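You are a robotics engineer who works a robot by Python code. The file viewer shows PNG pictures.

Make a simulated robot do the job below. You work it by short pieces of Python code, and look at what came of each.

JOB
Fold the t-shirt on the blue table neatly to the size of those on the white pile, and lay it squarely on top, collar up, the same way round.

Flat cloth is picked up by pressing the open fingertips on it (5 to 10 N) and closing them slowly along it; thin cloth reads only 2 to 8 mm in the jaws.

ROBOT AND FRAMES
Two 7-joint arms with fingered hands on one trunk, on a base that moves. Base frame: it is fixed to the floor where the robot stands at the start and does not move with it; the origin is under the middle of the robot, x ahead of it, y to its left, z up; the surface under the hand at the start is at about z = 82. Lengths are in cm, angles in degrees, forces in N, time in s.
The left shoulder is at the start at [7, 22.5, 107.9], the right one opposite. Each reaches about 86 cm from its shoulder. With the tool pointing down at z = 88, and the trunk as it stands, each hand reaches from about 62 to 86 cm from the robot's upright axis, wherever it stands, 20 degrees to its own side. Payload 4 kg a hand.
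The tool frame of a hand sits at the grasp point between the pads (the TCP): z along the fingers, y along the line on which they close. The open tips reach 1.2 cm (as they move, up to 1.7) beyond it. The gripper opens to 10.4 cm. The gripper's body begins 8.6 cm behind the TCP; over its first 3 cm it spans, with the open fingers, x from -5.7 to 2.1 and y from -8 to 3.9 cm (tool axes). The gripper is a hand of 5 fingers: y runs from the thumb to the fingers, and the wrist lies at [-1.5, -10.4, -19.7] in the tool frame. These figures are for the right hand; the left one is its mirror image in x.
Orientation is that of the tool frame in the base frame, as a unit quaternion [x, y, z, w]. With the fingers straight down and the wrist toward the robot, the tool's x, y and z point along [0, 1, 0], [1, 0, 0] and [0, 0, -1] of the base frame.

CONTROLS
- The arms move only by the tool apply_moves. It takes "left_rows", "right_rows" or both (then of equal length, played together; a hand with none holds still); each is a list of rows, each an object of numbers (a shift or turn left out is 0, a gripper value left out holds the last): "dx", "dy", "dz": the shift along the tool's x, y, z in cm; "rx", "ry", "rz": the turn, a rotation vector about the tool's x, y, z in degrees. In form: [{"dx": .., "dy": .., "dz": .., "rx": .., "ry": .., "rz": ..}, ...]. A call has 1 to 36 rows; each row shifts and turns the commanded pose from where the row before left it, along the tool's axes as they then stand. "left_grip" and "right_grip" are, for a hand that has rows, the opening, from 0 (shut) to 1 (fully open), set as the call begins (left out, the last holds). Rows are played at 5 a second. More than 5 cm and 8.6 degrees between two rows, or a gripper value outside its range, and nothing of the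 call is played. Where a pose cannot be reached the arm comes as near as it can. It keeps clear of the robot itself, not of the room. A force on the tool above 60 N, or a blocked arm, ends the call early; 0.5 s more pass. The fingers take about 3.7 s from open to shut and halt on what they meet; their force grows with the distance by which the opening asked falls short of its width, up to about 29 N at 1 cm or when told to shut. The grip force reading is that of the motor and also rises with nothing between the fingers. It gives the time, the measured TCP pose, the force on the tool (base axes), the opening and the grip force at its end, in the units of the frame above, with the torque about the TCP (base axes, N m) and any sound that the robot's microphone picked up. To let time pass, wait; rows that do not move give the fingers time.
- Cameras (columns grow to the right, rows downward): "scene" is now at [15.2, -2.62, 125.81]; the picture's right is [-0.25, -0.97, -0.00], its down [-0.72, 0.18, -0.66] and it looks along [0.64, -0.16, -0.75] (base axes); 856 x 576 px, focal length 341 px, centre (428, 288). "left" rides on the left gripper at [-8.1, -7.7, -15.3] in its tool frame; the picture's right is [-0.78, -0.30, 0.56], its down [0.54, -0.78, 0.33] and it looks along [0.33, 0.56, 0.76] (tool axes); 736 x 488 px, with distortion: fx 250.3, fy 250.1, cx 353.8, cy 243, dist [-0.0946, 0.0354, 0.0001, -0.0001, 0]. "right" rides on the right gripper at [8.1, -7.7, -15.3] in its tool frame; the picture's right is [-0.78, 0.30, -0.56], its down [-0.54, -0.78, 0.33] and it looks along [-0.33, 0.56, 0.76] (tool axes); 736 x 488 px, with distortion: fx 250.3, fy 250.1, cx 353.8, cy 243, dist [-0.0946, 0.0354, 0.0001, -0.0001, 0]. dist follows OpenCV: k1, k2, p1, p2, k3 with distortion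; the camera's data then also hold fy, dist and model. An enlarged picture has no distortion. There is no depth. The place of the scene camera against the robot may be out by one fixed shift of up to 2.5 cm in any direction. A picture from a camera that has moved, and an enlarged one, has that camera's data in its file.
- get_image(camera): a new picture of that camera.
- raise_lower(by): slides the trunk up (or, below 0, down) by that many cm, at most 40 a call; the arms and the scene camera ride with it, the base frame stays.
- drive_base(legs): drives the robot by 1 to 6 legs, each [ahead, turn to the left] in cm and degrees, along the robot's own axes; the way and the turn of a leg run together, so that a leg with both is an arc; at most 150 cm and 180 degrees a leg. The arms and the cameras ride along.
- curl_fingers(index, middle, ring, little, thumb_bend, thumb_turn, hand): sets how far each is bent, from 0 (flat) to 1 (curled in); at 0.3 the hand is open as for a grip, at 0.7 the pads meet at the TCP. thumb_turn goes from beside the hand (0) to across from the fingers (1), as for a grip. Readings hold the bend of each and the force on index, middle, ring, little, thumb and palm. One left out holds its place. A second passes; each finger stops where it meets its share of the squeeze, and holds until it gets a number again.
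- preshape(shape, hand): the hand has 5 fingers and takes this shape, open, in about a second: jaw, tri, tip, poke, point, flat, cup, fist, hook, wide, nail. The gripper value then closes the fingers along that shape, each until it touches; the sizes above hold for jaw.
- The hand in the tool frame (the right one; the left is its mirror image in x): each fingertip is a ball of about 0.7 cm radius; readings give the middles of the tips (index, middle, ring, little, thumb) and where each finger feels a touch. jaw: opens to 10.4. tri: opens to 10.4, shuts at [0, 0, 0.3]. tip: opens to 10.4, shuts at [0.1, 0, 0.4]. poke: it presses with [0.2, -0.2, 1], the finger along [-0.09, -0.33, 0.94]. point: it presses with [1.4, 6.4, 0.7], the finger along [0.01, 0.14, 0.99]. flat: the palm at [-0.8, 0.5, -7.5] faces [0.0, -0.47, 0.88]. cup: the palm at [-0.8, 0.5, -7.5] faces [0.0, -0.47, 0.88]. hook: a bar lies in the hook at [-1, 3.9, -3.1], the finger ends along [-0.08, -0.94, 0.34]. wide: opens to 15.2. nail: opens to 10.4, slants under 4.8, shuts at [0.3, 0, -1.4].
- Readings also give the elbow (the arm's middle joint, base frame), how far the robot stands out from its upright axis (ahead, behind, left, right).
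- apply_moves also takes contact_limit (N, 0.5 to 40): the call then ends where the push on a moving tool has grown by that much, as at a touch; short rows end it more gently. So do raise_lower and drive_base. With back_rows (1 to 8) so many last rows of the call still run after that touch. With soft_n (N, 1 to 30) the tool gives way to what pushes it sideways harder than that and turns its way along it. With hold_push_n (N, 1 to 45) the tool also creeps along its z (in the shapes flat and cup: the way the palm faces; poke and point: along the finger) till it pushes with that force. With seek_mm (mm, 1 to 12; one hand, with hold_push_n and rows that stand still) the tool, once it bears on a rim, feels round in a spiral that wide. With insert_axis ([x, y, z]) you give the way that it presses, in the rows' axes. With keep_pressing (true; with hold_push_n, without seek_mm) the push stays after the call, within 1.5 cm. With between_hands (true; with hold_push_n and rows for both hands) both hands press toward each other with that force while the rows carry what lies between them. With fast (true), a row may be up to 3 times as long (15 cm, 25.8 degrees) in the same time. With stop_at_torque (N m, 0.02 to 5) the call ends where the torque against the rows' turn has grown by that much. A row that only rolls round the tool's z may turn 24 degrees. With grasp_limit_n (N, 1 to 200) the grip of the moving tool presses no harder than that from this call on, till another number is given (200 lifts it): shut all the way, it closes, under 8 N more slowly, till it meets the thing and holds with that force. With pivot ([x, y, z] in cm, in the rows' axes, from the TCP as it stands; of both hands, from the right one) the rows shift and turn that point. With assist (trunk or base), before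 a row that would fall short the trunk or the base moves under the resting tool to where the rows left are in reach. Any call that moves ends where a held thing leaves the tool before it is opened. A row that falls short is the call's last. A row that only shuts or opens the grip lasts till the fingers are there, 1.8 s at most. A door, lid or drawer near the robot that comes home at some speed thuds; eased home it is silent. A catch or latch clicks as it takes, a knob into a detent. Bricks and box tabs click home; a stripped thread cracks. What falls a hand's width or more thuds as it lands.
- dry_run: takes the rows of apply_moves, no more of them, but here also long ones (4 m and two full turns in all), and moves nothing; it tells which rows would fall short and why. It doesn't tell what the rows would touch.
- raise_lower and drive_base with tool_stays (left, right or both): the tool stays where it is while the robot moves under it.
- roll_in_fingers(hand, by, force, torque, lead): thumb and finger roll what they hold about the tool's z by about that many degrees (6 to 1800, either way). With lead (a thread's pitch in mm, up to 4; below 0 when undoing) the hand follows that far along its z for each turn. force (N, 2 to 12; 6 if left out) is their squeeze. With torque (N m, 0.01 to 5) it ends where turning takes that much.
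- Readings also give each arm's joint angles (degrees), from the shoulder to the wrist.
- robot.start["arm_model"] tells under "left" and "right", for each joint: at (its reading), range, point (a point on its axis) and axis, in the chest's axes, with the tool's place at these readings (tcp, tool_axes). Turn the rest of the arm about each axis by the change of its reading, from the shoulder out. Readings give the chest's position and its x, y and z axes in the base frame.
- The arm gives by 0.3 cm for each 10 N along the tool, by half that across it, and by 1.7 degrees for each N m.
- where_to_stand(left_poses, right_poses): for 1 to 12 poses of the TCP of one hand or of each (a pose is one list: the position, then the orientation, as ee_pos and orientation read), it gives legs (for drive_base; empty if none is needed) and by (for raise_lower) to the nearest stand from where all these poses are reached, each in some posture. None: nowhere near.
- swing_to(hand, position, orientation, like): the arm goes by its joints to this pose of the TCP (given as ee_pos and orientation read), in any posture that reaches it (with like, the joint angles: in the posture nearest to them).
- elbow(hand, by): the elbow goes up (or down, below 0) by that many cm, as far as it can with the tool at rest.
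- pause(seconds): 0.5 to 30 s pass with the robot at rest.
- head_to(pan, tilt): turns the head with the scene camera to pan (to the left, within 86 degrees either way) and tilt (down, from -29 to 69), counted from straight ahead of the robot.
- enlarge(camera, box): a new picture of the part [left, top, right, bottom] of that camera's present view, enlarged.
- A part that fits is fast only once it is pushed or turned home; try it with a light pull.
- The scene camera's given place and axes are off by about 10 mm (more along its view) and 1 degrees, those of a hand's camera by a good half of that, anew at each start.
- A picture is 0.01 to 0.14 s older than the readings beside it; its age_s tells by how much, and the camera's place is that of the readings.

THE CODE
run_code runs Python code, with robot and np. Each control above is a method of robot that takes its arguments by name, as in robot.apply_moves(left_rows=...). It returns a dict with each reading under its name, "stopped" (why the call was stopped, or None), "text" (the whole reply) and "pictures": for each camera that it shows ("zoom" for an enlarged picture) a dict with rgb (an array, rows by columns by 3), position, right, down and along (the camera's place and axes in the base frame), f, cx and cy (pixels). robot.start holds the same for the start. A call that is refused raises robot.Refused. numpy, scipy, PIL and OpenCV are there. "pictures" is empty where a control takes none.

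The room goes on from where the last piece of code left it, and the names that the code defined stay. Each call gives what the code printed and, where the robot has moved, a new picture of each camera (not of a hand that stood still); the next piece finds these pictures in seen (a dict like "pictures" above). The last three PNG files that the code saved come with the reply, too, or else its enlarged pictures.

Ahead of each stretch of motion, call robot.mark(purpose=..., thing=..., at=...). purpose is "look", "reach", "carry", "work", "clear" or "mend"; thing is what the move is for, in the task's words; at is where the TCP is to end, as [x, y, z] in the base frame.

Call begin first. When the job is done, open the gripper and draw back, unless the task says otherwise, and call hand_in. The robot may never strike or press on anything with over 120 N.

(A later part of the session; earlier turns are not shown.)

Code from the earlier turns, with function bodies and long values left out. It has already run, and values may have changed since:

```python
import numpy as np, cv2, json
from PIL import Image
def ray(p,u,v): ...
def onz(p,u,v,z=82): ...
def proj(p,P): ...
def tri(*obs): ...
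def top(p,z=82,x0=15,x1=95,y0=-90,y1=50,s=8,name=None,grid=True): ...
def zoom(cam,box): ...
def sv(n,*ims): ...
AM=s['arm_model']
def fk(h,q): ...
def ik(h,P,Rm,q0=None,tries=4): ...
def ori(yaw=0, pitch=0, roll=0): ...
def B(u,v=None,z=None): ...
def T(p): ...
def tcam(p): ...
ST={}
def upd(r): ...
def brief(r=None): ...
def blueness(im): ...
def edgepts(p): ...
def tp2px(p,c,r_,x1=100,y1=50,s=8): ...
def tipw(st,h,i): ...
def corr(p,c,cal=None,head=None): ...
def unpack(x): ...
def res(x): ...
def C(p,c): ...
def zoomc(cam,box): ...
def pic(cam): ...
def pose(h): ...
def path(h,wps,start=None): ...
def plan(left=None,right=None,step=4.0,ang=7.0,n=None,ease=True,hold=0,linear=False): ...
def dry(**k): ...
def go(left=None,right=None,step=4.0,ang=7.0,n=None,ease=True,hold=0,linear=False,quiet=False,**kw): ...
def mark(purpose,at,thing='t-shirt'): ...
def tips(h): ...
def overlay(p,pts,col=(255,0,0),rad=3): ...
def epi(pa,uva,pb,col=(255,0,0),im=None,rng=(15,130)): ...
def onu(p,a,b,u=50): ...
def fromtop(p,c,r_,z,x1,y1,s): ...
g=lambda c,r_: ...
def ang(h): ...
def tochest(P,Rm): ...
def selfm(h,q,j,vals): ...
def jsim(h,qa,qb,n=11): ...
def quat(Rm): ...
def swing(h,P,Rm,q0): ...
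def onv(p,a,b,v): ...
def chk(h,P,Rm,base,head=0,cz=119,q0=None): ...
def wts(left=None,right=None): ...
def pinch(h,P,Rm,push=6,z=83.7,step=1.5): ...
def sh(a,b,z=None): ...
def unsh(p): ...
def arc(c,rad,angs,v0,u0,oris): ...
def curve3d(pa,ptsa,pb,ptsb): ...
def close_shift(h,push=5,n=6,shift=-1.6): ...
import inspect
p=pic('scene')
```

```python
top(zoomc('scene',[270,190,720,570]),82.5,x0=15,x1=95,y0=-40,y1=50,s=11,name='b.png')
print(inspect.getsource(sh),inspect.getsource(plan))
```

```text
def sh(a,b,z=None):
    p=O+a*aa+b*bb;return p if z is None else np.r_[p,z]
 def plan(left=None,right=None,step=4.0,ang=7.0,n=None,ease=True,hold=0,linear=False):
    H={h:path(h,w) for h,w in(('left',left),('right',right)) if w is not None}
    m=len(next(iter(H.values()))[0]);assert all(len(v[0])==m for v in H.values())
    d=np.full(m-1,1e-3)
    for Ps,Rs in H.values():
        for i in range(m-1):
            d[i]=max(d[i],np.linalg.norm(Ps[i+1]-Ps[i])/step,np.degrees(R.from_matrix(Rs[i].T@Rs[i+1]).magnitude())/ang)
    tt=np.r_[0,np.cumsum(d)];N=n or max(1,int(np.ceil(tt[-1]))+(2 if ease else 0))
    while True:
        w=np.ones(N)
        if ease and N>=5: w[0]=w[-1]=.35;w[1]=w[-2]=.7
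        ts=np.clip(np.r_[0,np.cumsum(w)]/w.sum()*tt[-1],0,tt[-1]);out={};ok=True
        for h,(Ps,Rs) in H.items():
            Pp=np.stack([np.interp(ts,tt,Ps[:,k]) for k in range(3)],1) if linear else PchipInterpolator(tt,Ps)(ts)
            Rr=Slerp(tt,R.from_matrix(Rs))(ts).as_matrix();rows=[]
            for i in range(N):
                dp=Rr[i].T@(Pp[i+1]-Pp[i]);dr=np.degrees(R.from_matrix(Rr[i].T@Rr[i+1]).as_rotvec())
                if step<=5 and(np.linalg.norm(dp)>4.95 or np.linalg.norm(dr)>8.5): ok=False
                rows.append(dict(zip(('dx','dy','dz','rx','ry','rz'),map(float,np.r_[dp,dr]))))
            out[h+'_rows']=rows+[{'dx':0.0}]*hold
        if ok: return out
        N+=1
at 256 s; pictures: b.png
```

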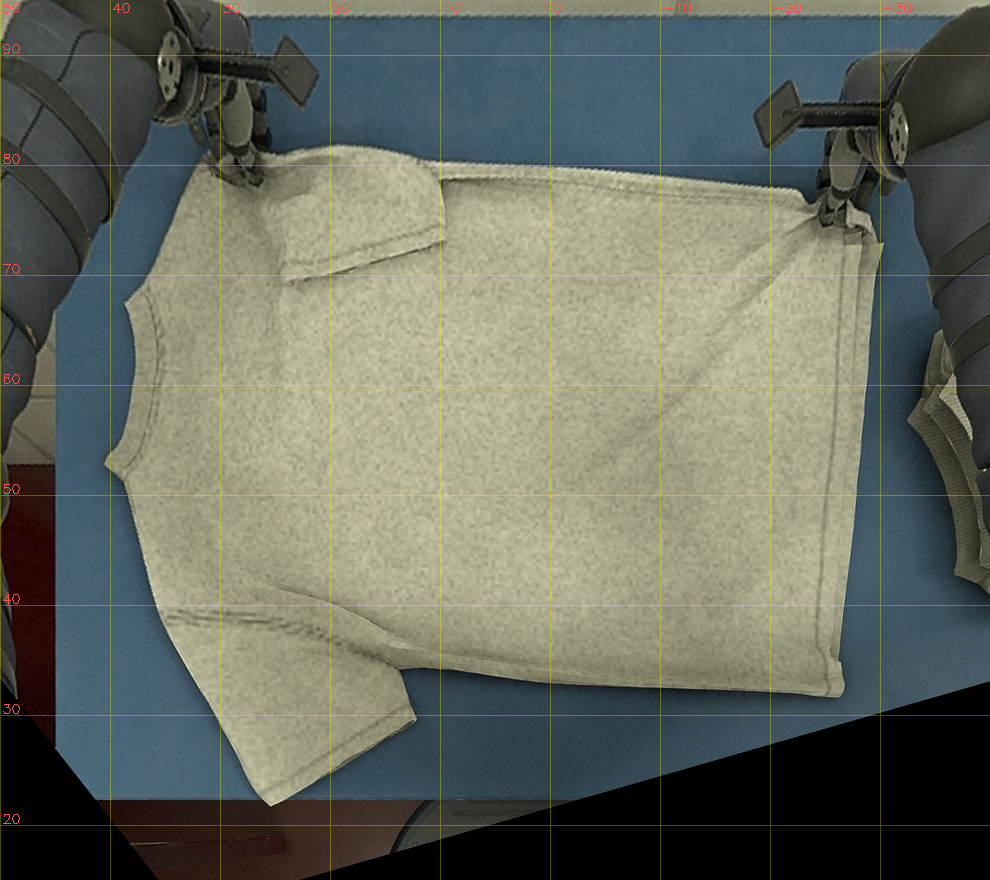

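```python
angs=[25,55,90,125,150]
L=arc((72.9,83.6),6.3,angs,26.9,78.9,[ori(-6,p_,4) for p_ in (0,2,10,18,22)])
Rr=arc((68.3,83.5),7.0,angs,-25.3,75.0,[ori(-4,p_,-5) for p_ in (0,2,10,18,22)])
L[0][0][0]-=0.3;Rr[0][0][0]-=0.2
L.append(([66.4,28.1,85.4],ori(-6,25,4)));Rr.append(([61.2,-24.0,85.2],ori(-4,25,-5)))
for a,b in zip(L,Rr): print(np.round(a[0],1),np.round(b[0],1))
d=dry(left=L,right=Rr,step=2)
if d['text'].startswith('every'):
    mark('work',[66.4,28.1,85.4])
    go(left=L,right=Rr,step=1.8,ang=5)
    print(ST['left_fingertips'],ST['right_fingertips'])
    top(zoomc('scene',[270,190,720,570]),82.5,x0=15,x1=95,y0=-40,y1=50,s=11,name='b.png')
```

```text
[78.3 26.9 86.3] [ 74.4 -25.3  86.5]
[76.5 27.1 88.8] [ 72.3 -25.   89.2]
[72.9 27.5 89.9] [ 68.3 -24.6  90.5]
[69.3 27.9 88.8] [ 64.3 -24.2  89.2]
[67.4 28.  86.8] [ 62.2 -24.   87. ]
[66.4 28.1 85.4] [ 61.2 -24.   85.2]
13 rows: every row is in reach
left fingertips at the last pose, as now bent (base frame): [[72.5, -0.8, 84.8], [73.2, 1.0, 84.8], [73.4, 2.6, 85.2], [73.7, 4.0, 86.5], [71.6, 0.4, 84.4]]
right fingertips at the last pose, as now bent (base frame): [[48.2, -45.7, 84.8], [46.9, -47.3, 84.9], [45.9, -48.2, 85.2], [44.8, -49.2, 86.6], [46.8, -45.7, 84.4]]
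t 258.8 stopped None base [4.4, -1.49, -22.4] chest [4.23, -1.68, 123.56]
left [66.41 28.05 85.03] F [ 2.3  -1.09  0.4 ] w 0.0 gf 29.1 ff [0.1, 0.0, 0.0, 0.0, 0.0, 0.1] q [30.3, 50.4, -53.4, 96.8, -1.5, -37.5, 63.6]
right [ 61.25 -23.96  85.06] F [2.74 0.72 0.8 ] w 0.0 gf 28.6 ff [0.0, 0.0, 0.0, 0.0, 0.0, 0.0] q [7.2, 31.2, -27.2, 109.0, -14.9, -54.9, 48.8]
[[-0.73, 0.73, 0.5], [1.23, 0.38, 0.61], [2.85, -0.01, -0.05], [4.31, 0.18, -1.21], [0.01, -0.71, 0.39]] [[0.64, 0.72, 0.58], [-1.43, 0.3, 0.39], [-2.67, 0.01, -0.01], [-4.31, 0.18, -1.36], [-0.05, -0.52, 0.37]]
at 259 s; pictures: scene, right, left, b.png
```

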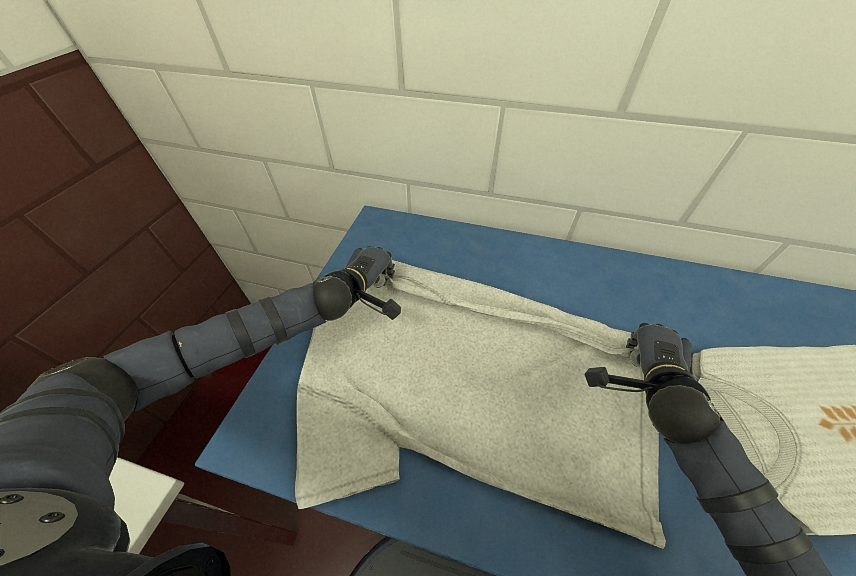

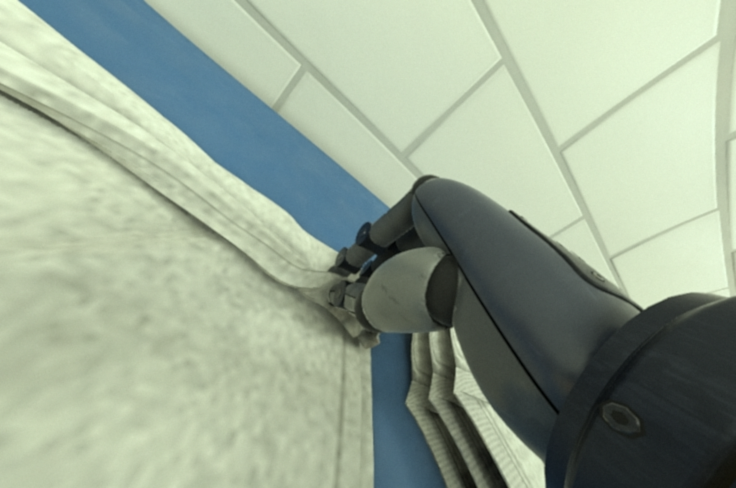

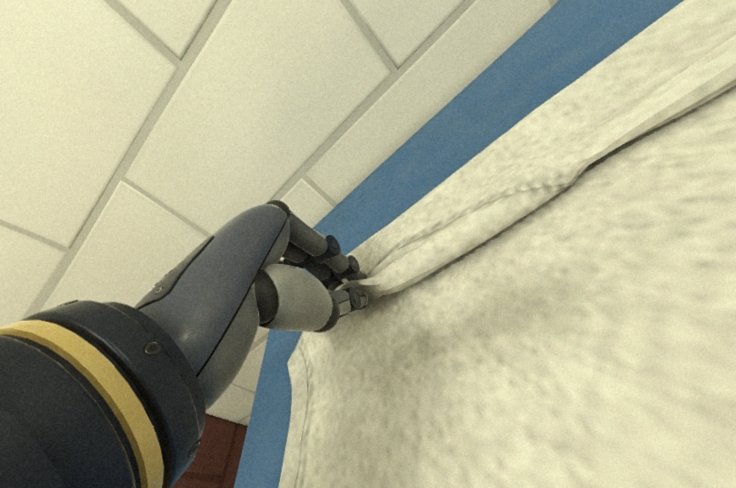

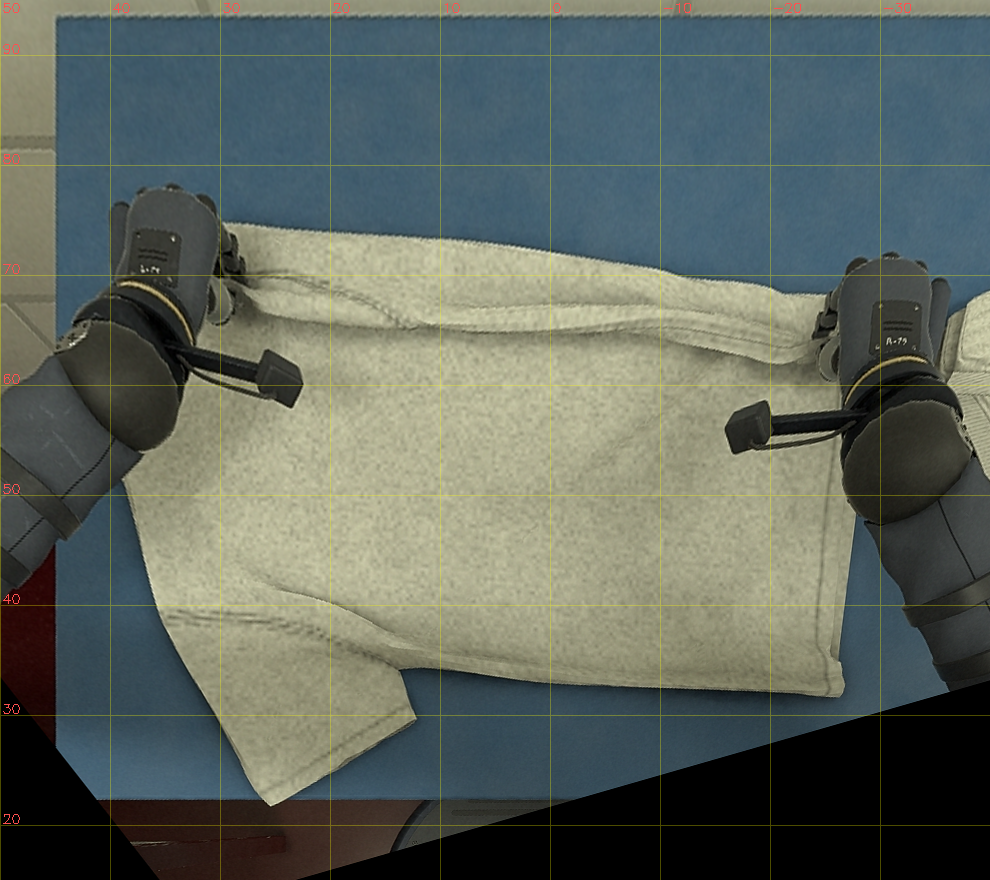

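```python
sv('a.png',zoomc('scene',[370,220,700,420])['rgb'])
pl=pic('left');pr=pic('right');ps=zoomc('scene',[370,220,700,420])
a=top(pl,83.3,x0=50,x1=85,y0=-35,y1=45,s=11);b=top(pr,83.3,x0=50,x1=85,y0=-35,y1=45,s=11);c=top(ps,83.3,x0=50,x1=85,y0=-35,y1=45,s=11)
Image.fromarray(np.vstack([a,b,c])).save('b.png')
```

```text
at 259 s; pictures: a.png, b.png
```

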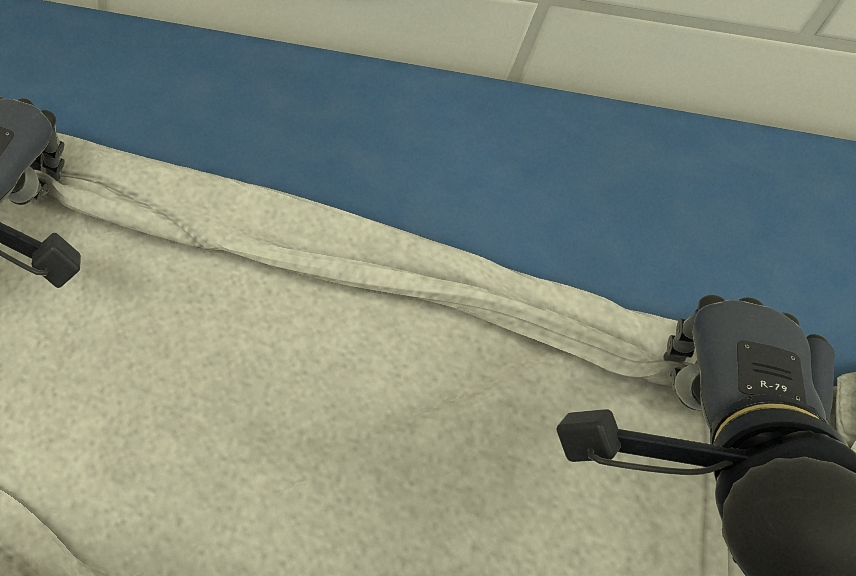

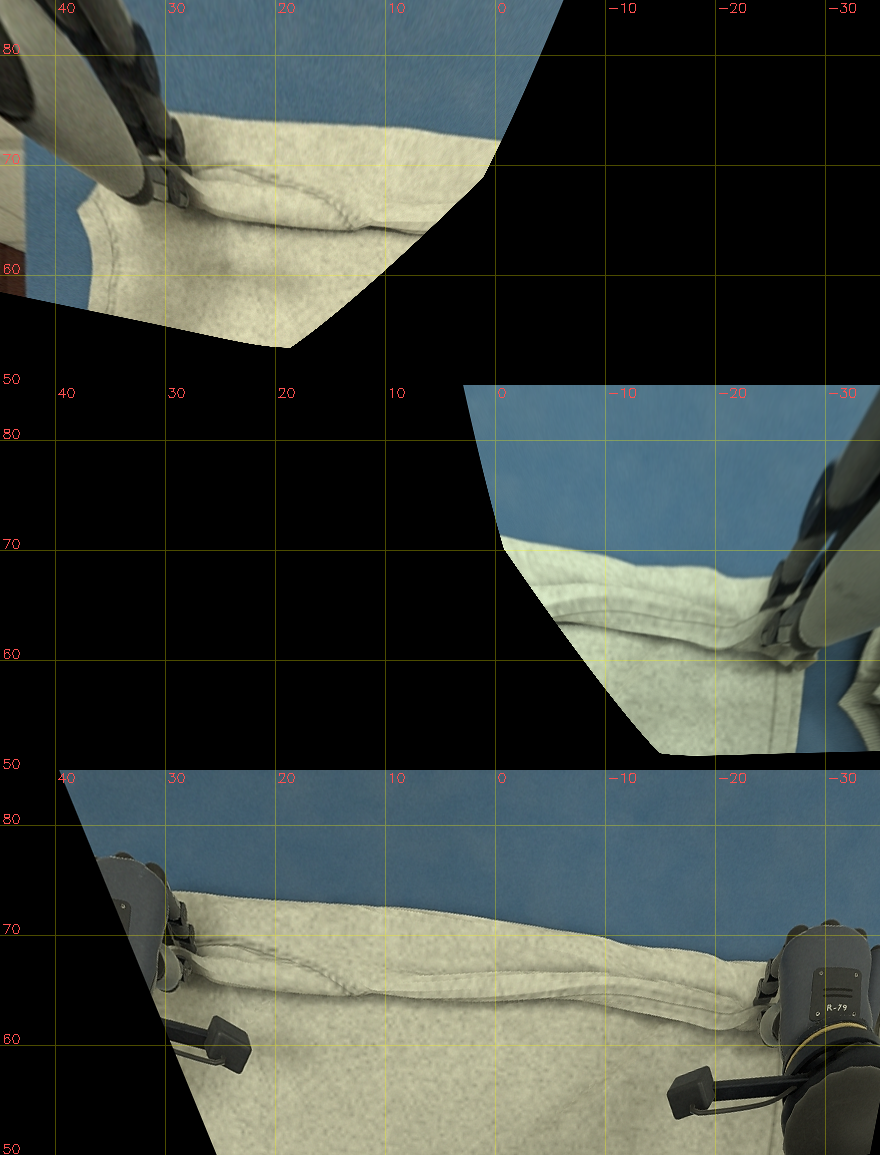

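```python
print(AM['left']['range'],ST['trunk travel left (down, up)'])
np.set_printoptions(precision=1,suppress=True)
for base in[(-4,0),(-8,0),(-4,-6),(-8,-6)]:
  for cz in(123.6,128):
    print('base',base,cz)
    q=np.array(ST['left_joint angles'])
    for P,o in[([25.6,21.3,83.4],(25,0,3)),([25.6,21.3,83.4],(25,-15,3)),([45,19.6,103],(15,0,0)),([64,18,85.5],(15,0,0)),([64,18,85.5],(15,15,0))]:
        e,q,el=chk('left',P,ori(*o),base,0,cz,q);print('  L',P,o,round(e,2),q.round(0),el.round(0))
    q=np.array(ST['right_joint angles'])
    for P,o in[([33,-24.5,83.4],(-4,-3,-6)),([48,-25.5,85.3],(-4,-20,-6))]:
        e,q,el=chk('right',P,ori(*o),base,0,cz,q);print('  R',P,o,round(e,2),q.round(0),el.round(0))
```

```text
[[-66.0, 170.0], [-23.0, 147.0], [-147.0, 147.0], [2.0, 144.0], [-164.0, 164.0], [-115.0, 115.0], [-172.0, 172.0]] [-73.1, 20.9]
base (-4, 0) 123.6
  L [25.6, 21.3, 83.4] (25, 0, 3) 0.0 [   3.   49.  -58.  142.  -11. -102.   89.] [  5.  46. 101.]
  L [25.6, 21.3, 83.4] (25, -15, 3) 0.0 [   8.   52.  -50.  140.   16. -101.   86.] [  7.  47. 102.]
  L [45, 19.6, 103] (15, 0, 0) 0.0 [  50.   42.  -44.  128.   35. -110.   68.] [ 23.  43. 108.]
  L [64, 18, 85.5] (15, 0, 0) 0.0 [ 48.  21. -48.  72.  17. -72.  52.] [ 27.  33. 103.]
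  L [64, 18, 85.5] (15, 15, 0) 0.0 [ 45.  26. -58.  81.   3. -66.  68.] [ 25.  35. 103.]
  R [33, -24.5, 83.4] (-4, -3, -6) 0.0 [  3.  54. -41. 134.   9. -81.  60.] [  6. -49. 103.]
  R [48, -25.5, 85.3] (-4, -20, -6) 0.0 [ 37.  40. -43.  98.  38. -90.  38.] [ 20. -43. 103.]
base (-4, 0) 128
  L [25.6, 21.3, 83.4] (25, 0, 3) 0.0 [  2.  49. -62. 135. -14. -96.  93.] [  5.  46. 105.]
  L [25.6, 21.3, 83.4] (25, -15, 3) 0.0 [  4.  50. -51. 133.  10. -94.  85.] [  6.  47. 106.]
  L [45, 19.6, 103] (15, 0, 0) 0.0 [  36.   36.  -36.  127.   22. -109.   59.] [ 20.  41. 107.]
  L [64, 18, 85.5] (15, 0, 0) 0.0 [ 43.  17. -44.  66.  11. -66.  50.] [ 26.  31. 106.]
  L [64, 18, 85.5] (15, 15, 0) 0.0 [ 40.  23. -54.  75.  -3. -60.  68.] [ 24.  34. 105.]
  R [33, -24.5, 83.4] (-4, -3, -6) 0.0 [ -1.  51. -41. 128.   3. -75.  60.] [  4. -47. 106.]
  R [48, -25.5, 85.3] (-4, -20, -6) 0.0 [ 33.  37. -43.  93.  34. -85.  37.] [ 19. -41. 106.]
base (-8, 0) 123.6
  L [25.6, 21.3, 83.4] (25, 0, 3) 0.0 [  10.   48.  -57.  137.   -5. -101.   87.] [  4.  46. 101.]
  L [25.6, 21.3, 83.4] (25, -15, 3) 0.0 [  14.   50.  -50.  134.   20. -100.   83.] [  6.  47. 102.]
  L [45, 19.6, 103] (15, 0, 0) 0.0 [  48.   35.  -39.  119.   29. -109.   59.] [ 20.  41. 106.]
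  L [64, 18, 85.5] (15, 0, 0) 0.0 [ 51.  14. -43.  58.  15. -67.  45.] [ 25.  29. 104.]
  L [64, 18, 85.5] (15, 15, 0) 0.0 [ 46.  19. -51.  69.   1. -60.  61.] [ 23.  32. 103.]
  R [33, -24.5, 83.4] (-4, -3, -6) 0.0 [  7.  49. -38. 128.  12. -81.  54.] [  3. -47. 102.]
  R [48, -25.5, 85.3] (-4, -20, -6) 0.0 [ 39.  33. -39.  88.  34. -90.  31.] [ 18. -39. 103.]
base (-8, 0) 128
  L [25.6, 21.3, 83.4] (25, 0, 3) 0.0 [  6.  46. -58. 130.  -9. -94.  88.] [  2.  45. 104.]
  L [25.6, 21.3, 83.4] (25, -15, 3) 0.0 [ 10.  48. -51. 128.  15. -93.  83.] [  4.  46. 105.]
  L [45, 19.6, 103] (15, 0, 0) 0.0 [  41.   36.  -40.  119.   24. -104.   59.] [ 18.  41. 108.]
  L [64, 18, 85.5] (15, 0, 0) 0.0 [ 49.  12. -43.  52.  13. -60.  46.] [ 25.  28. 108.]
  L [64, 18, 85.5] (15, 15, 0) 0.0 [ 46.  19. -57.  62.  -0. -54.  67.] [ 23.  31. 107.]
  R [33, -24.5, 83.4] (-4, -3, -6) 0.0 [  5.  47. -39. 122.   7. -75.  55.] [  2. -46. 105.]
  R [48, -25.5, 85.3] (-4, -20, -6) 0.0 [ 36.  31. -38.  83.  30. -85.  29.] [ 17. -38. 105.]
base (-4, -6) 123.6
  L [25.6, 21.3, 83.4] (25, 0, 3) 0.49 [  69.   63. -130.  142.    4.  -90.  126.] [ 18.  45. 116.]
  L [25.6, 21.3, 83.4] (25, -15, 3) 0.0 [  56.   72. -103.  140.   25.  -79.  106.] [ 13.  47. 117.]
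  L [45, 19.6, 103] (15, 0, 0) 0.0 [ 66.  62. -64. 128.  48. -91.  74.] [ 19.  45. 117.]
  L [64, 18, 85.5] (15, 0, 0) 0.0 [ 55.  33. -63.  73.  30. -64.  57.] [ 27.  33. 108.]
  L [64, 18, 85.5] (15, 15, 0) 0.0 [ 50.  36. -67.  82.  10. -60.  73.] [ 25.  34. 106.]
  R [33, -24.5, 83.4] (-4, -3, -6) 0.0 [ -0.  35. -37. 133.  -2. -91.  49.] [  4. -46.  96.]
  R [48, -25.5, 85.3] (-4, -20, -6) 0.0 [  30.   23.  -32.   98.   22. -100.   32.] [ 20. -41.  98.]
base (-4, -6) 128
  L [25.6, 21.3, 83.4] (25, 0, 3) 0.0 [ -0.  62. -59. 135.  -9. -85.  98.] [  4.  45. 111.]
  L [25.6, 21.3, 83.4] (25, -15, 3) 0.0 [  2.  63. -49. 133.  16. -82.  88.] [  5.  45. 112.]
  L [45, 19.6, 103] (15, 0, 0) 0.0 [ 37.  51. -37. 127.  33. -97.  63.] [ 17.  42. 112.]
  L [64, 18, 85.5] (15, 0, 0) 0.0 [ 43.  25. -45.  68.  18. -63.  47.] [ 25.  29. 107.]
  L [64, 18, 85.5] (15, 15, 0) 0.0 [ 38.  28. -50.  76.   0. -55.  64.] [ 22.  31. 105.]
  R [33, -24.5, 83.4] (-4, -3, -6) 0.0 [ -1.  36. -41. 127.  -5. -83.  53.] [  4. -47. 101.]
  R [48, -25.5, 85.3] (-4, -20, -6) 0.0 [ 29.  24. -35.  93.  22. -92.  33.] [ 19. -41. 102.]
base (-8, -6) 123.6
  L [25.6, 21.3, 83.4] (25, 0, 3) 0.0 [  8.  62. -55. 138.   2. -90.  92.] [  2.  45. 107.]
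  L [25.6, 21.3, 83.4] (25, -15, 3) 0.0 [ 14.  64. -49. 134.  27. -87.  85.] [  4.  46. 109.]
  L [45, 19.6, 103] (15, 0, 0) 0.0 [  48.   49.  -40.  120.   38. -100.   59.] [ 17.  40. 110.]
  L [64, 18, 85.5] (15, 0, 0) 0.0 [ 52.  22. -45.  60.  22. -64.  43.] [ 24.  27. 105.]
  L [64, 18, 85.5] (15, 15, 0) 0.0 [ 46.  27. -53.  71.   7. -56.  60.] [ 22.  30. 104.]
  R [33, -24.5, 83.4] (-4, -3, -6) 0.0 [  5.  33. -36. 127.   1. -90.  46.] [  3. -45.  95.]
  R [48, -25.5, 85.3] (-4, -20, -6) 0.0 [ 35.  19. -30.  88.  20. -97.  27.] [ 18. -38.  99.]
base (-8, -6) 128
  L [25.6, 21.3, 83.4] (25, 0, 3) 0.0 [  4.  59. -55. 131.  -4. -84.  92.] [  1.  44. 110.]
  L [25.6, 21.3, 83.4] (25, -15, 3) 0.0 [  8.  60. -48. 128.  21. -82.  83.] [  3.  44. 111.]
  L [45, 19.6, 103] (15, 0, 0) 0.0 [ 41.  48. -39. 119.  33. -95.  59.] [ 15.  40. 112.]
  L [64, 18, 85.5] (15, 0, 0) 0.0 [ 49.  18. -42.  53.  18. -58.  41.] [ 24.  25. 108.]
  L [64, 18, 85.5] (15, 15, 0) 0.0 [ 44.  24. -52.  64.   2. -50.  62.] [ 21.  29. 107.]
  R [33, -24.5, 83.4] (-4, -3, -6) 0.0 [  3.  33. -38. 121.  -2. -83.  48.] [  2. -45. 100.]
  R [48, -25.5, 85.3] (-4, -20, -6) 0.0 [ 33.  19. -33.  83.  20. -90.  28.] [ 18. -38. 103.]
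at 259 s; pictures: none, as the robot has not moved
```

```python
mark('clear',[63,28,91])
r=upd(robot.apply_moves(left_rows=[{'dx':0}]*4,right_rows=[{'dx':0}]*4,left_grip=0.3,right_grip=0.3));brief(r)
L=[([65.6,28.1,87.5],ori(-5,24,4)),([60,27,92],ori(2,15,3))]
Rr=[([60.4,-24,87.3],ori(-4,24,-5)),([56,-24,91],ori(-4,15,-5))]
go(left=L,right=Rr,step=2.5,left_grip=0.38,right_grip=0.38)
mark('reach',[48,27,92])
r=upd(robot.drive_base(legs=[[-11.5,0]]));brief(r)
top(zoomc('scene',[270,150,720,520]),82.5,x0=15,x1=95,y0=-40,y1=50,s=11,name='b.png')
```

```text
t 260.5 stopped None base [4.4, -1.49, -22.4] chest [4.24, -1.69, 123.56]
left [66.4 28.1 85. ] F [ 2.4 -1.   0.4] w 3.23 gf 0.1 ff [0.1, 0.0, 0.0, 0.0, 0.0, 0.0] q [30.3, 50.3, -53.5, 96.8, -1.4, -37.5, 63.5]
right [ 61.2 -24.   85. ] F [2.6 0.5 0.8] w 3.12 gf 0.1 ff [0.0, 0.0, 0.0, 0.0, 0.0, 0.1] q [7.2, 31.2, -27.3, 109.0, -14.8, -55.0, 48.8]
t 262.2 stopped None base [4.4, -1.49, -22.4] chest [4.23, -1.67, 123.56]
left [60. 27. 92.] F [ 1.4  0.5 -0.3] w 3.88 gf 0.0 ff [0.0, 0.1, 0.0, 0.1, 0.0, 0.1] q [35.7, 57.2, -53.5, 117.2, 14.7, -64.1, 62.4]
right [ 56. -24.  91.] F [ 0.9 -0.4 -1.3] w 3.88 gf 0.0 ff [0.0, 0.1, 0.0, 0.0, 0.0, 0.1] q [9.3, 36.2, -24.4, 124.6, 1.1, -76.2, 41.5]
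t 264.0 stopped None base [-6.93, 2.89, -22.4] chest [-6.23, 2.64, 123.56]
left [48.7 26.8 92. ] F [ 1.7 -0.5 -0.9] w 3.88 gf 0.1 ff [0.0, 0.0, 0.0, 0.0, 0.0, 0.0] q [35.7, 57.2, -53.5, 117.1, 14.8, -64.0, 62.3]
right [ 44.6 -24.1  91. ] F [1.7 0.7 0.2] w 3.88 gf 0.1 ff [0.0, 0.0, 0.1, 0.0, 0.1, 0.0] q [9.5, 36.2, -24.4, 124.6, 1.3, -76.5, 41.4]
at 264 s; pictures: scene, right, left, b.png
```

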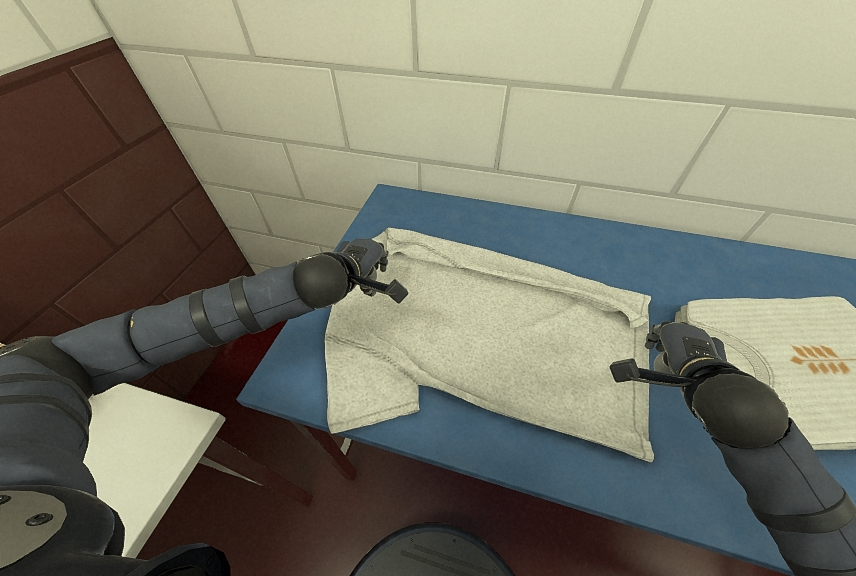

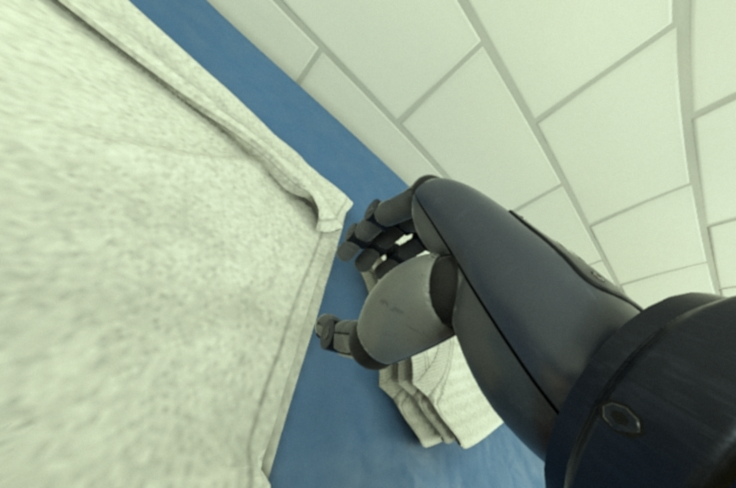

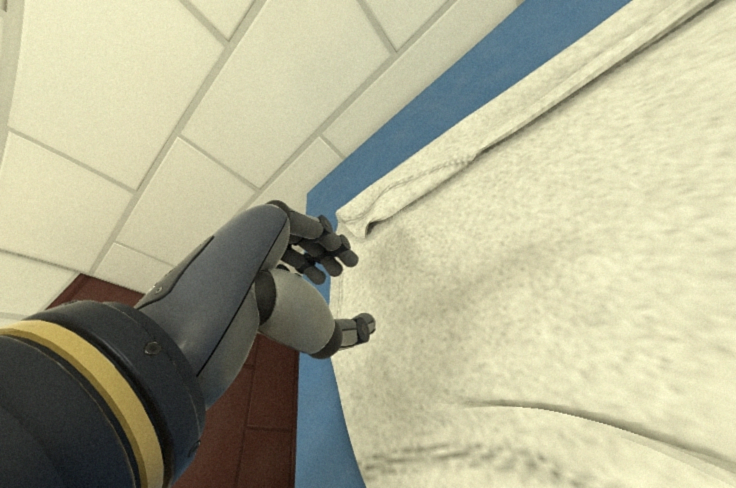

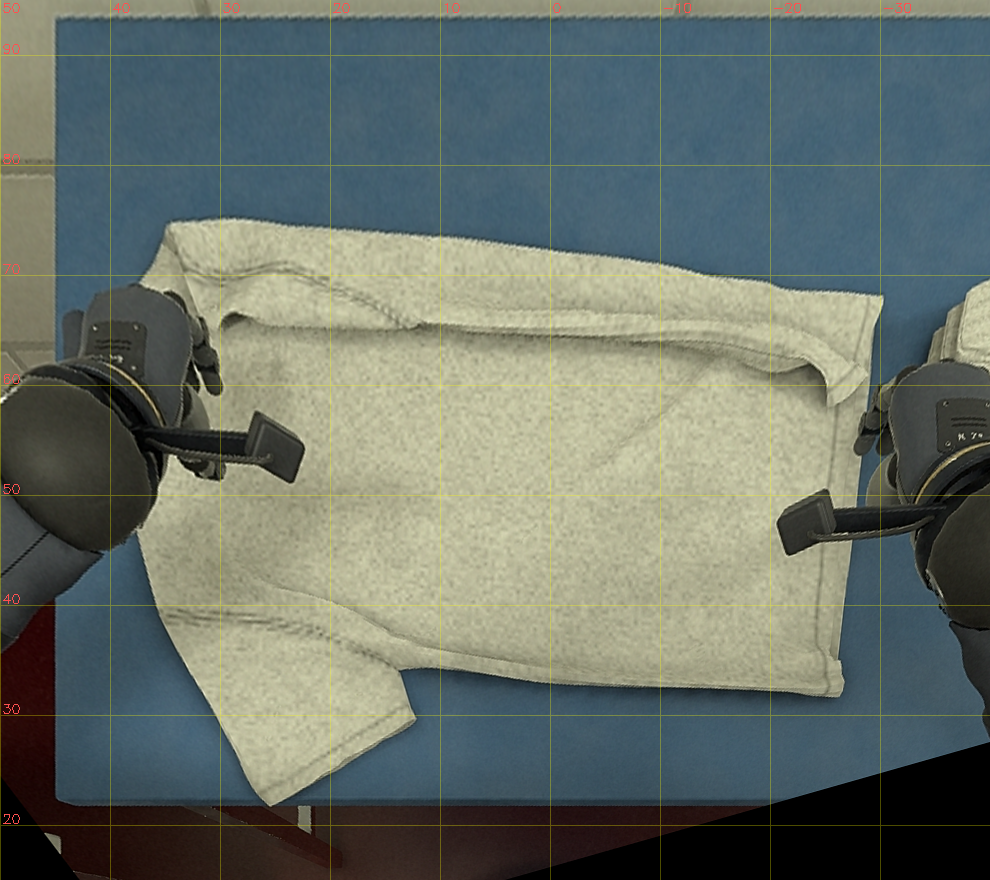

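```python
L=[([34,23.5,89.5],ori(16,6,3)),([25.8,21.3,85.6],ori(26,1,4))]
Rr=[([37.5,-23.7,88.5],ori(-4,7,-6)),([33.0,-23.6,85.4],ori(-4,1,-6))]
d=dry(left=L,right=Rr,step=3)
if d['text'].startswith('every'):
    mark('reach',[25.8,21.3,83.4])
    go(left=L,right=Rr,step=3)
    print(tips('left'),tips('right'))
    pl=pic('left');pr=pic('right')
    a=top(pl,82.3,x0=18,x1=42,y0=8,y1=36,s=22);b=top(pr,82.3,x0=22,x1=46,y0=-36,y1=-8,s=22)
    sv('a.png',a,b)
```

```text
11 rows: every row is in reach
left fingertips at the last pose, as now bent (base frame): [[34.7, 9.2, 85.2], [34.6, 10.9, 85.3], [34.5, 12.6, 85.8], [34.6, 14.0, 87.2], [29.2, 9.5, 85.2]]
right fingertips at the last pose, as now bent (base frame): [[23.8, -35.2, 85.0], [23.1, -36.8, 85.2], [22.5, -38.2, 85.8], [22.0, -39.4, 87.2], [18.7, -33.3, 85.1]]
t 266.6 stopped None base [-6.93, 2.88, -22.4] chest [-6.32, 2.68, 123.59]
left [25.7 21.4 85.6] F [2.7 0.6 0.4] w 3.88 gf 0.0 ff [0.0, 0.0, 0.0, 0.1, 0.0, 0.1] q [15.8, 48.9, -63.3, 141.3, -3.3, -107.7, 90.8]
right [ 32.9 -23.6  85.5] F [ 2.3  1.  -0.7] w 3.88 gf 0.1 ff [0.0, 0.0, 0.1, 0.1, 0.0, 0.0] q [-4.5, 39.4, -24.6, 134.1, 3.2, -84.6, 43.7]
[[28.5 22.  85.2]
 [27.7 23.5 85.4]
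 [26.8 25.1 85.8]
 [26.5 26.4 87.1]
 [23.2 20.2 85.2]] [[ 35.6 -23.2  85. ]
 [ 35.5 -24.9  85.2]
 [ 35.4 -26.5  85.8]
 [ 35.4 -27.8  87.3]
 [ 30.1 -23.5  85.1]]
at 267 s; pictures: scene, right, left, a.png
```

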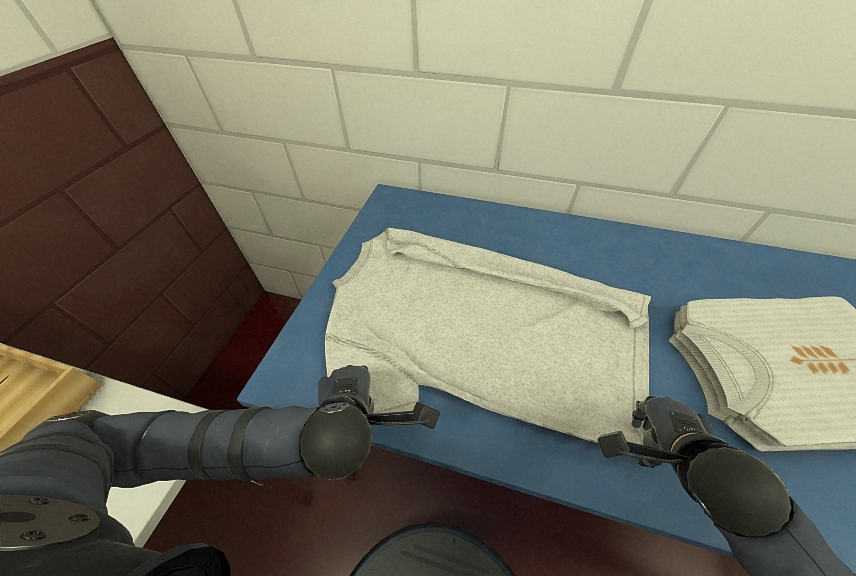

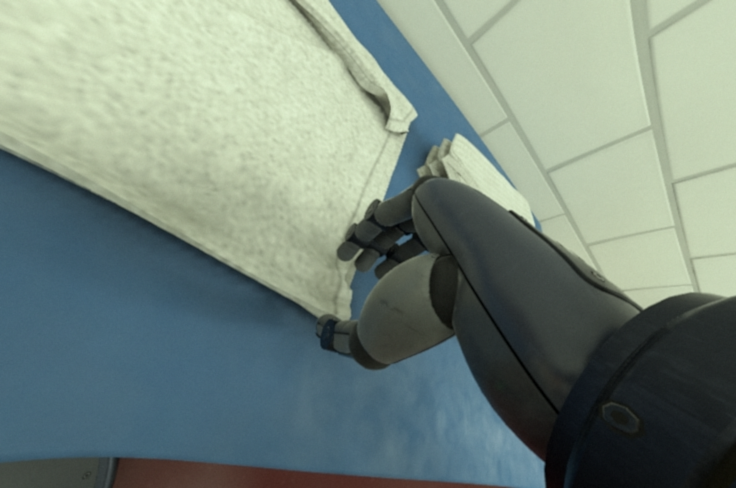

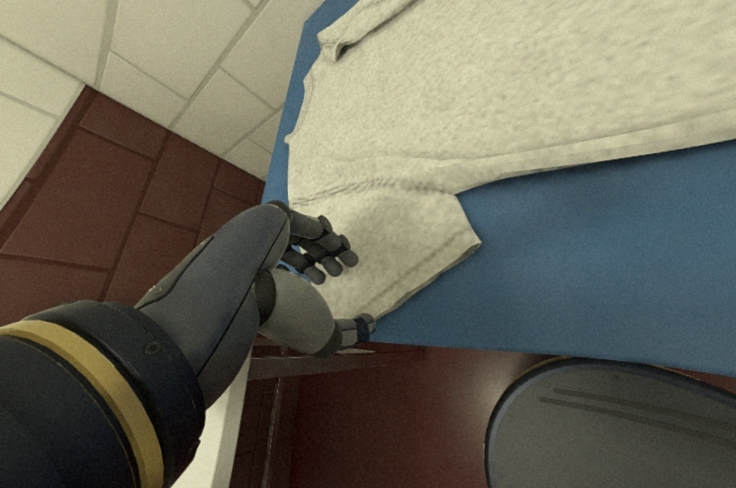

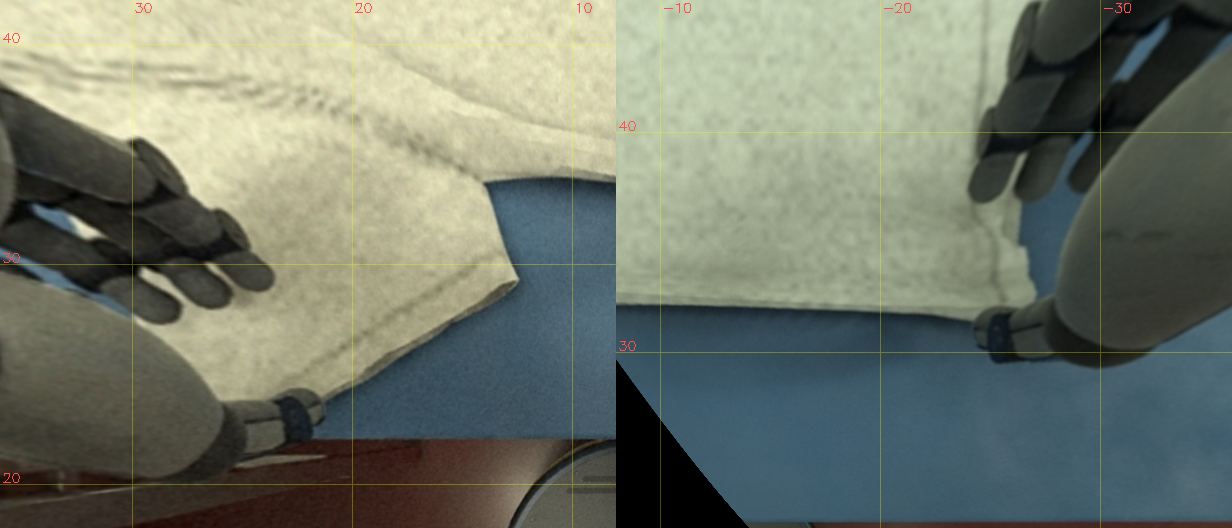

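```python
def pinch2(Lp,Rp,push=6,step=1.5):
    r=go(left=[Lp],right=[Rp],step=step,quiet=True)
    if r['stopped']: print('STOP',r['stopped']);return
    r=upd(robot.apply_moves(left_rows=[{'dx':0}]*3,right_rows=[{'dx':0}]*3,hold_push_n=push));print('pressed',pose('left')[0],ST['left_force'],pose('right')[0],ST['right_force'],r['stopped'])
    r=upd(robot.apply_moves(left_rows=[{'dx':0}]*3,right_rows=[{'dx':0}]*3,left_grip=0.0,right_grip=0.0,hold_push_n=push));brief(r);print(r['left_fingertips'],r['right_fingertips'])
np.set_printoptions(precision=2,suppress=True)
pinch2(([25.8,21.3,83.6],ori(26,1,4)),([32.9,-23.6,83.6],ori(-4,1,-6)))
sv('a.png',zoomc('left',[220,170,520,440])['rgb'],zoomc('right',[200,170,500,440])['rgb'])
```

```text
pressed [25.89 21.31 83.29] [1.0, 0.6, 6.6] [ 32.93 -23.63  83.3 ] [2.5, -1.1, 4.2] None
t 271.9 stopped None base [-6.93, 2.89, -22.4] chest [-6.4, 2.69, 123.59]
left [25.79 21.27 83.44] F [1.06 1.1  7.7 ] w 0.0 gf 28.8 ff [0.1, 0.0, 0.0, 0.1, 0.0, 0.0] q [14.0, 48.7, -64.4, 138.0, -5.8, -103.9, 91.9]
right [ 32.92 -23.66  83.44] F [2.39 0.25 5.6 ] w 0.0 gf 28.7 ff [0.0, 0.0, 0.1, 0.0, 0.0, 0.0] q [-6.1, 38.9, -25.4, 131.2, 1.1, -80.7, 44.3]
[[-0.79, 0.79, 0.53], [1.33, 0.11, 0.31], [2.79, 0.03, -0.01], [4.22, 0.18, -1.14], [0.02, -0.35, 0.25]] [[0.73, 0.38, 0.55], [-0.79, 0.58, 0.57], [-2.75, 0.0, 0.04], [-4.34, 0.22, -1.22], [0.04, -0.99, 0.49]]
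at 272 s; pictures: scene, right, left, a.png
```

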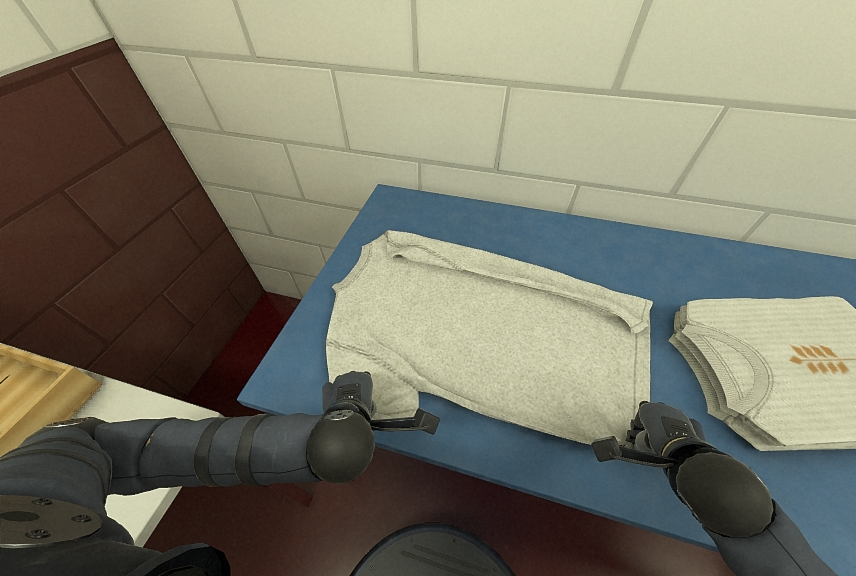

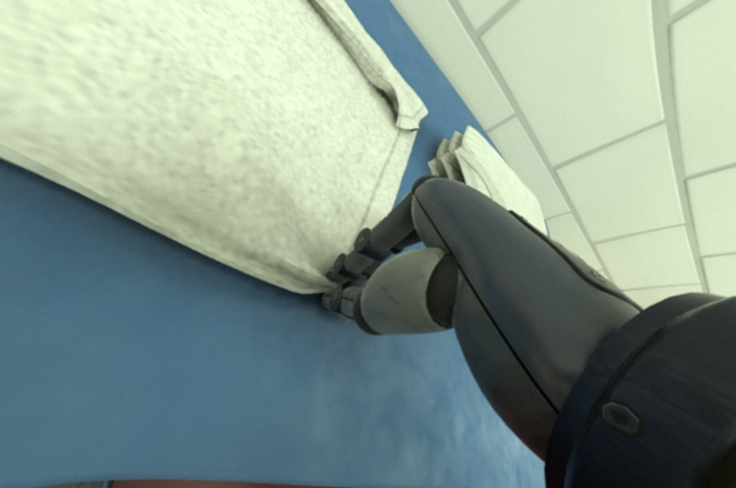

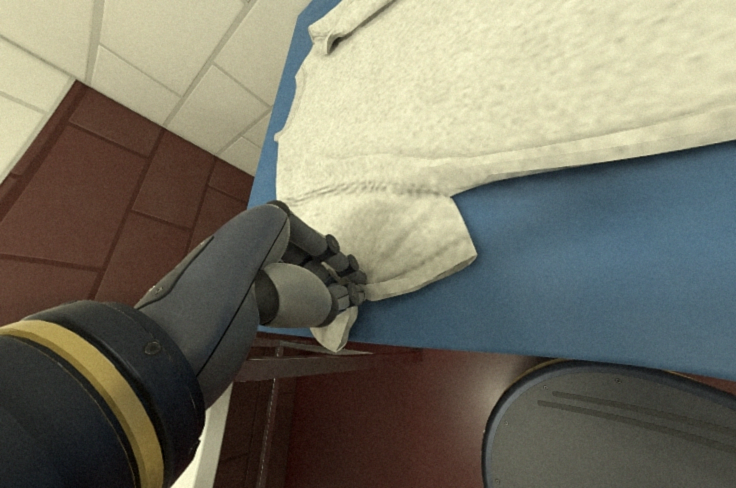

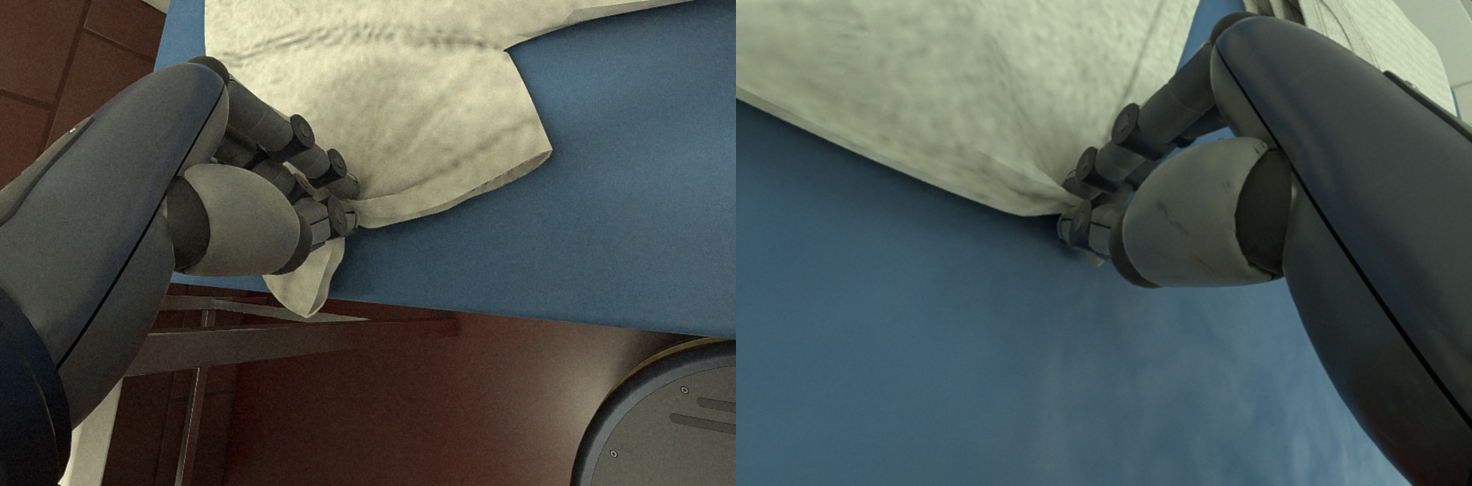

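```python
ps=zoomc('scene',[290,190,700,480])
top(ps,82.5,x0=15,x1=85,y0=-40,y1=50,s=12,name='b.png')
pl=pic('left');pr=pic('right')
a=top(pl,83.5,x0=50,x1=85,y0=-35,y1=45,s=11);b=top(pr,83.5,x0=50,x1=85,y0=-35,y1=45,s=11);c=top(ps,83.5,x0=50,x1=85,y0=-35,y1=45,s=11)
Image.fromarray(np.vstack([a,b,c])).save('a.png')
print(pl['position'],pr['position'],ps['position'])
```

```text
[22.67  9.05 98.45] [ 26.58 -15.07  96.69] [  8.88   3.96 143.09]
at 272 s; pictures: b.png, a.png
```

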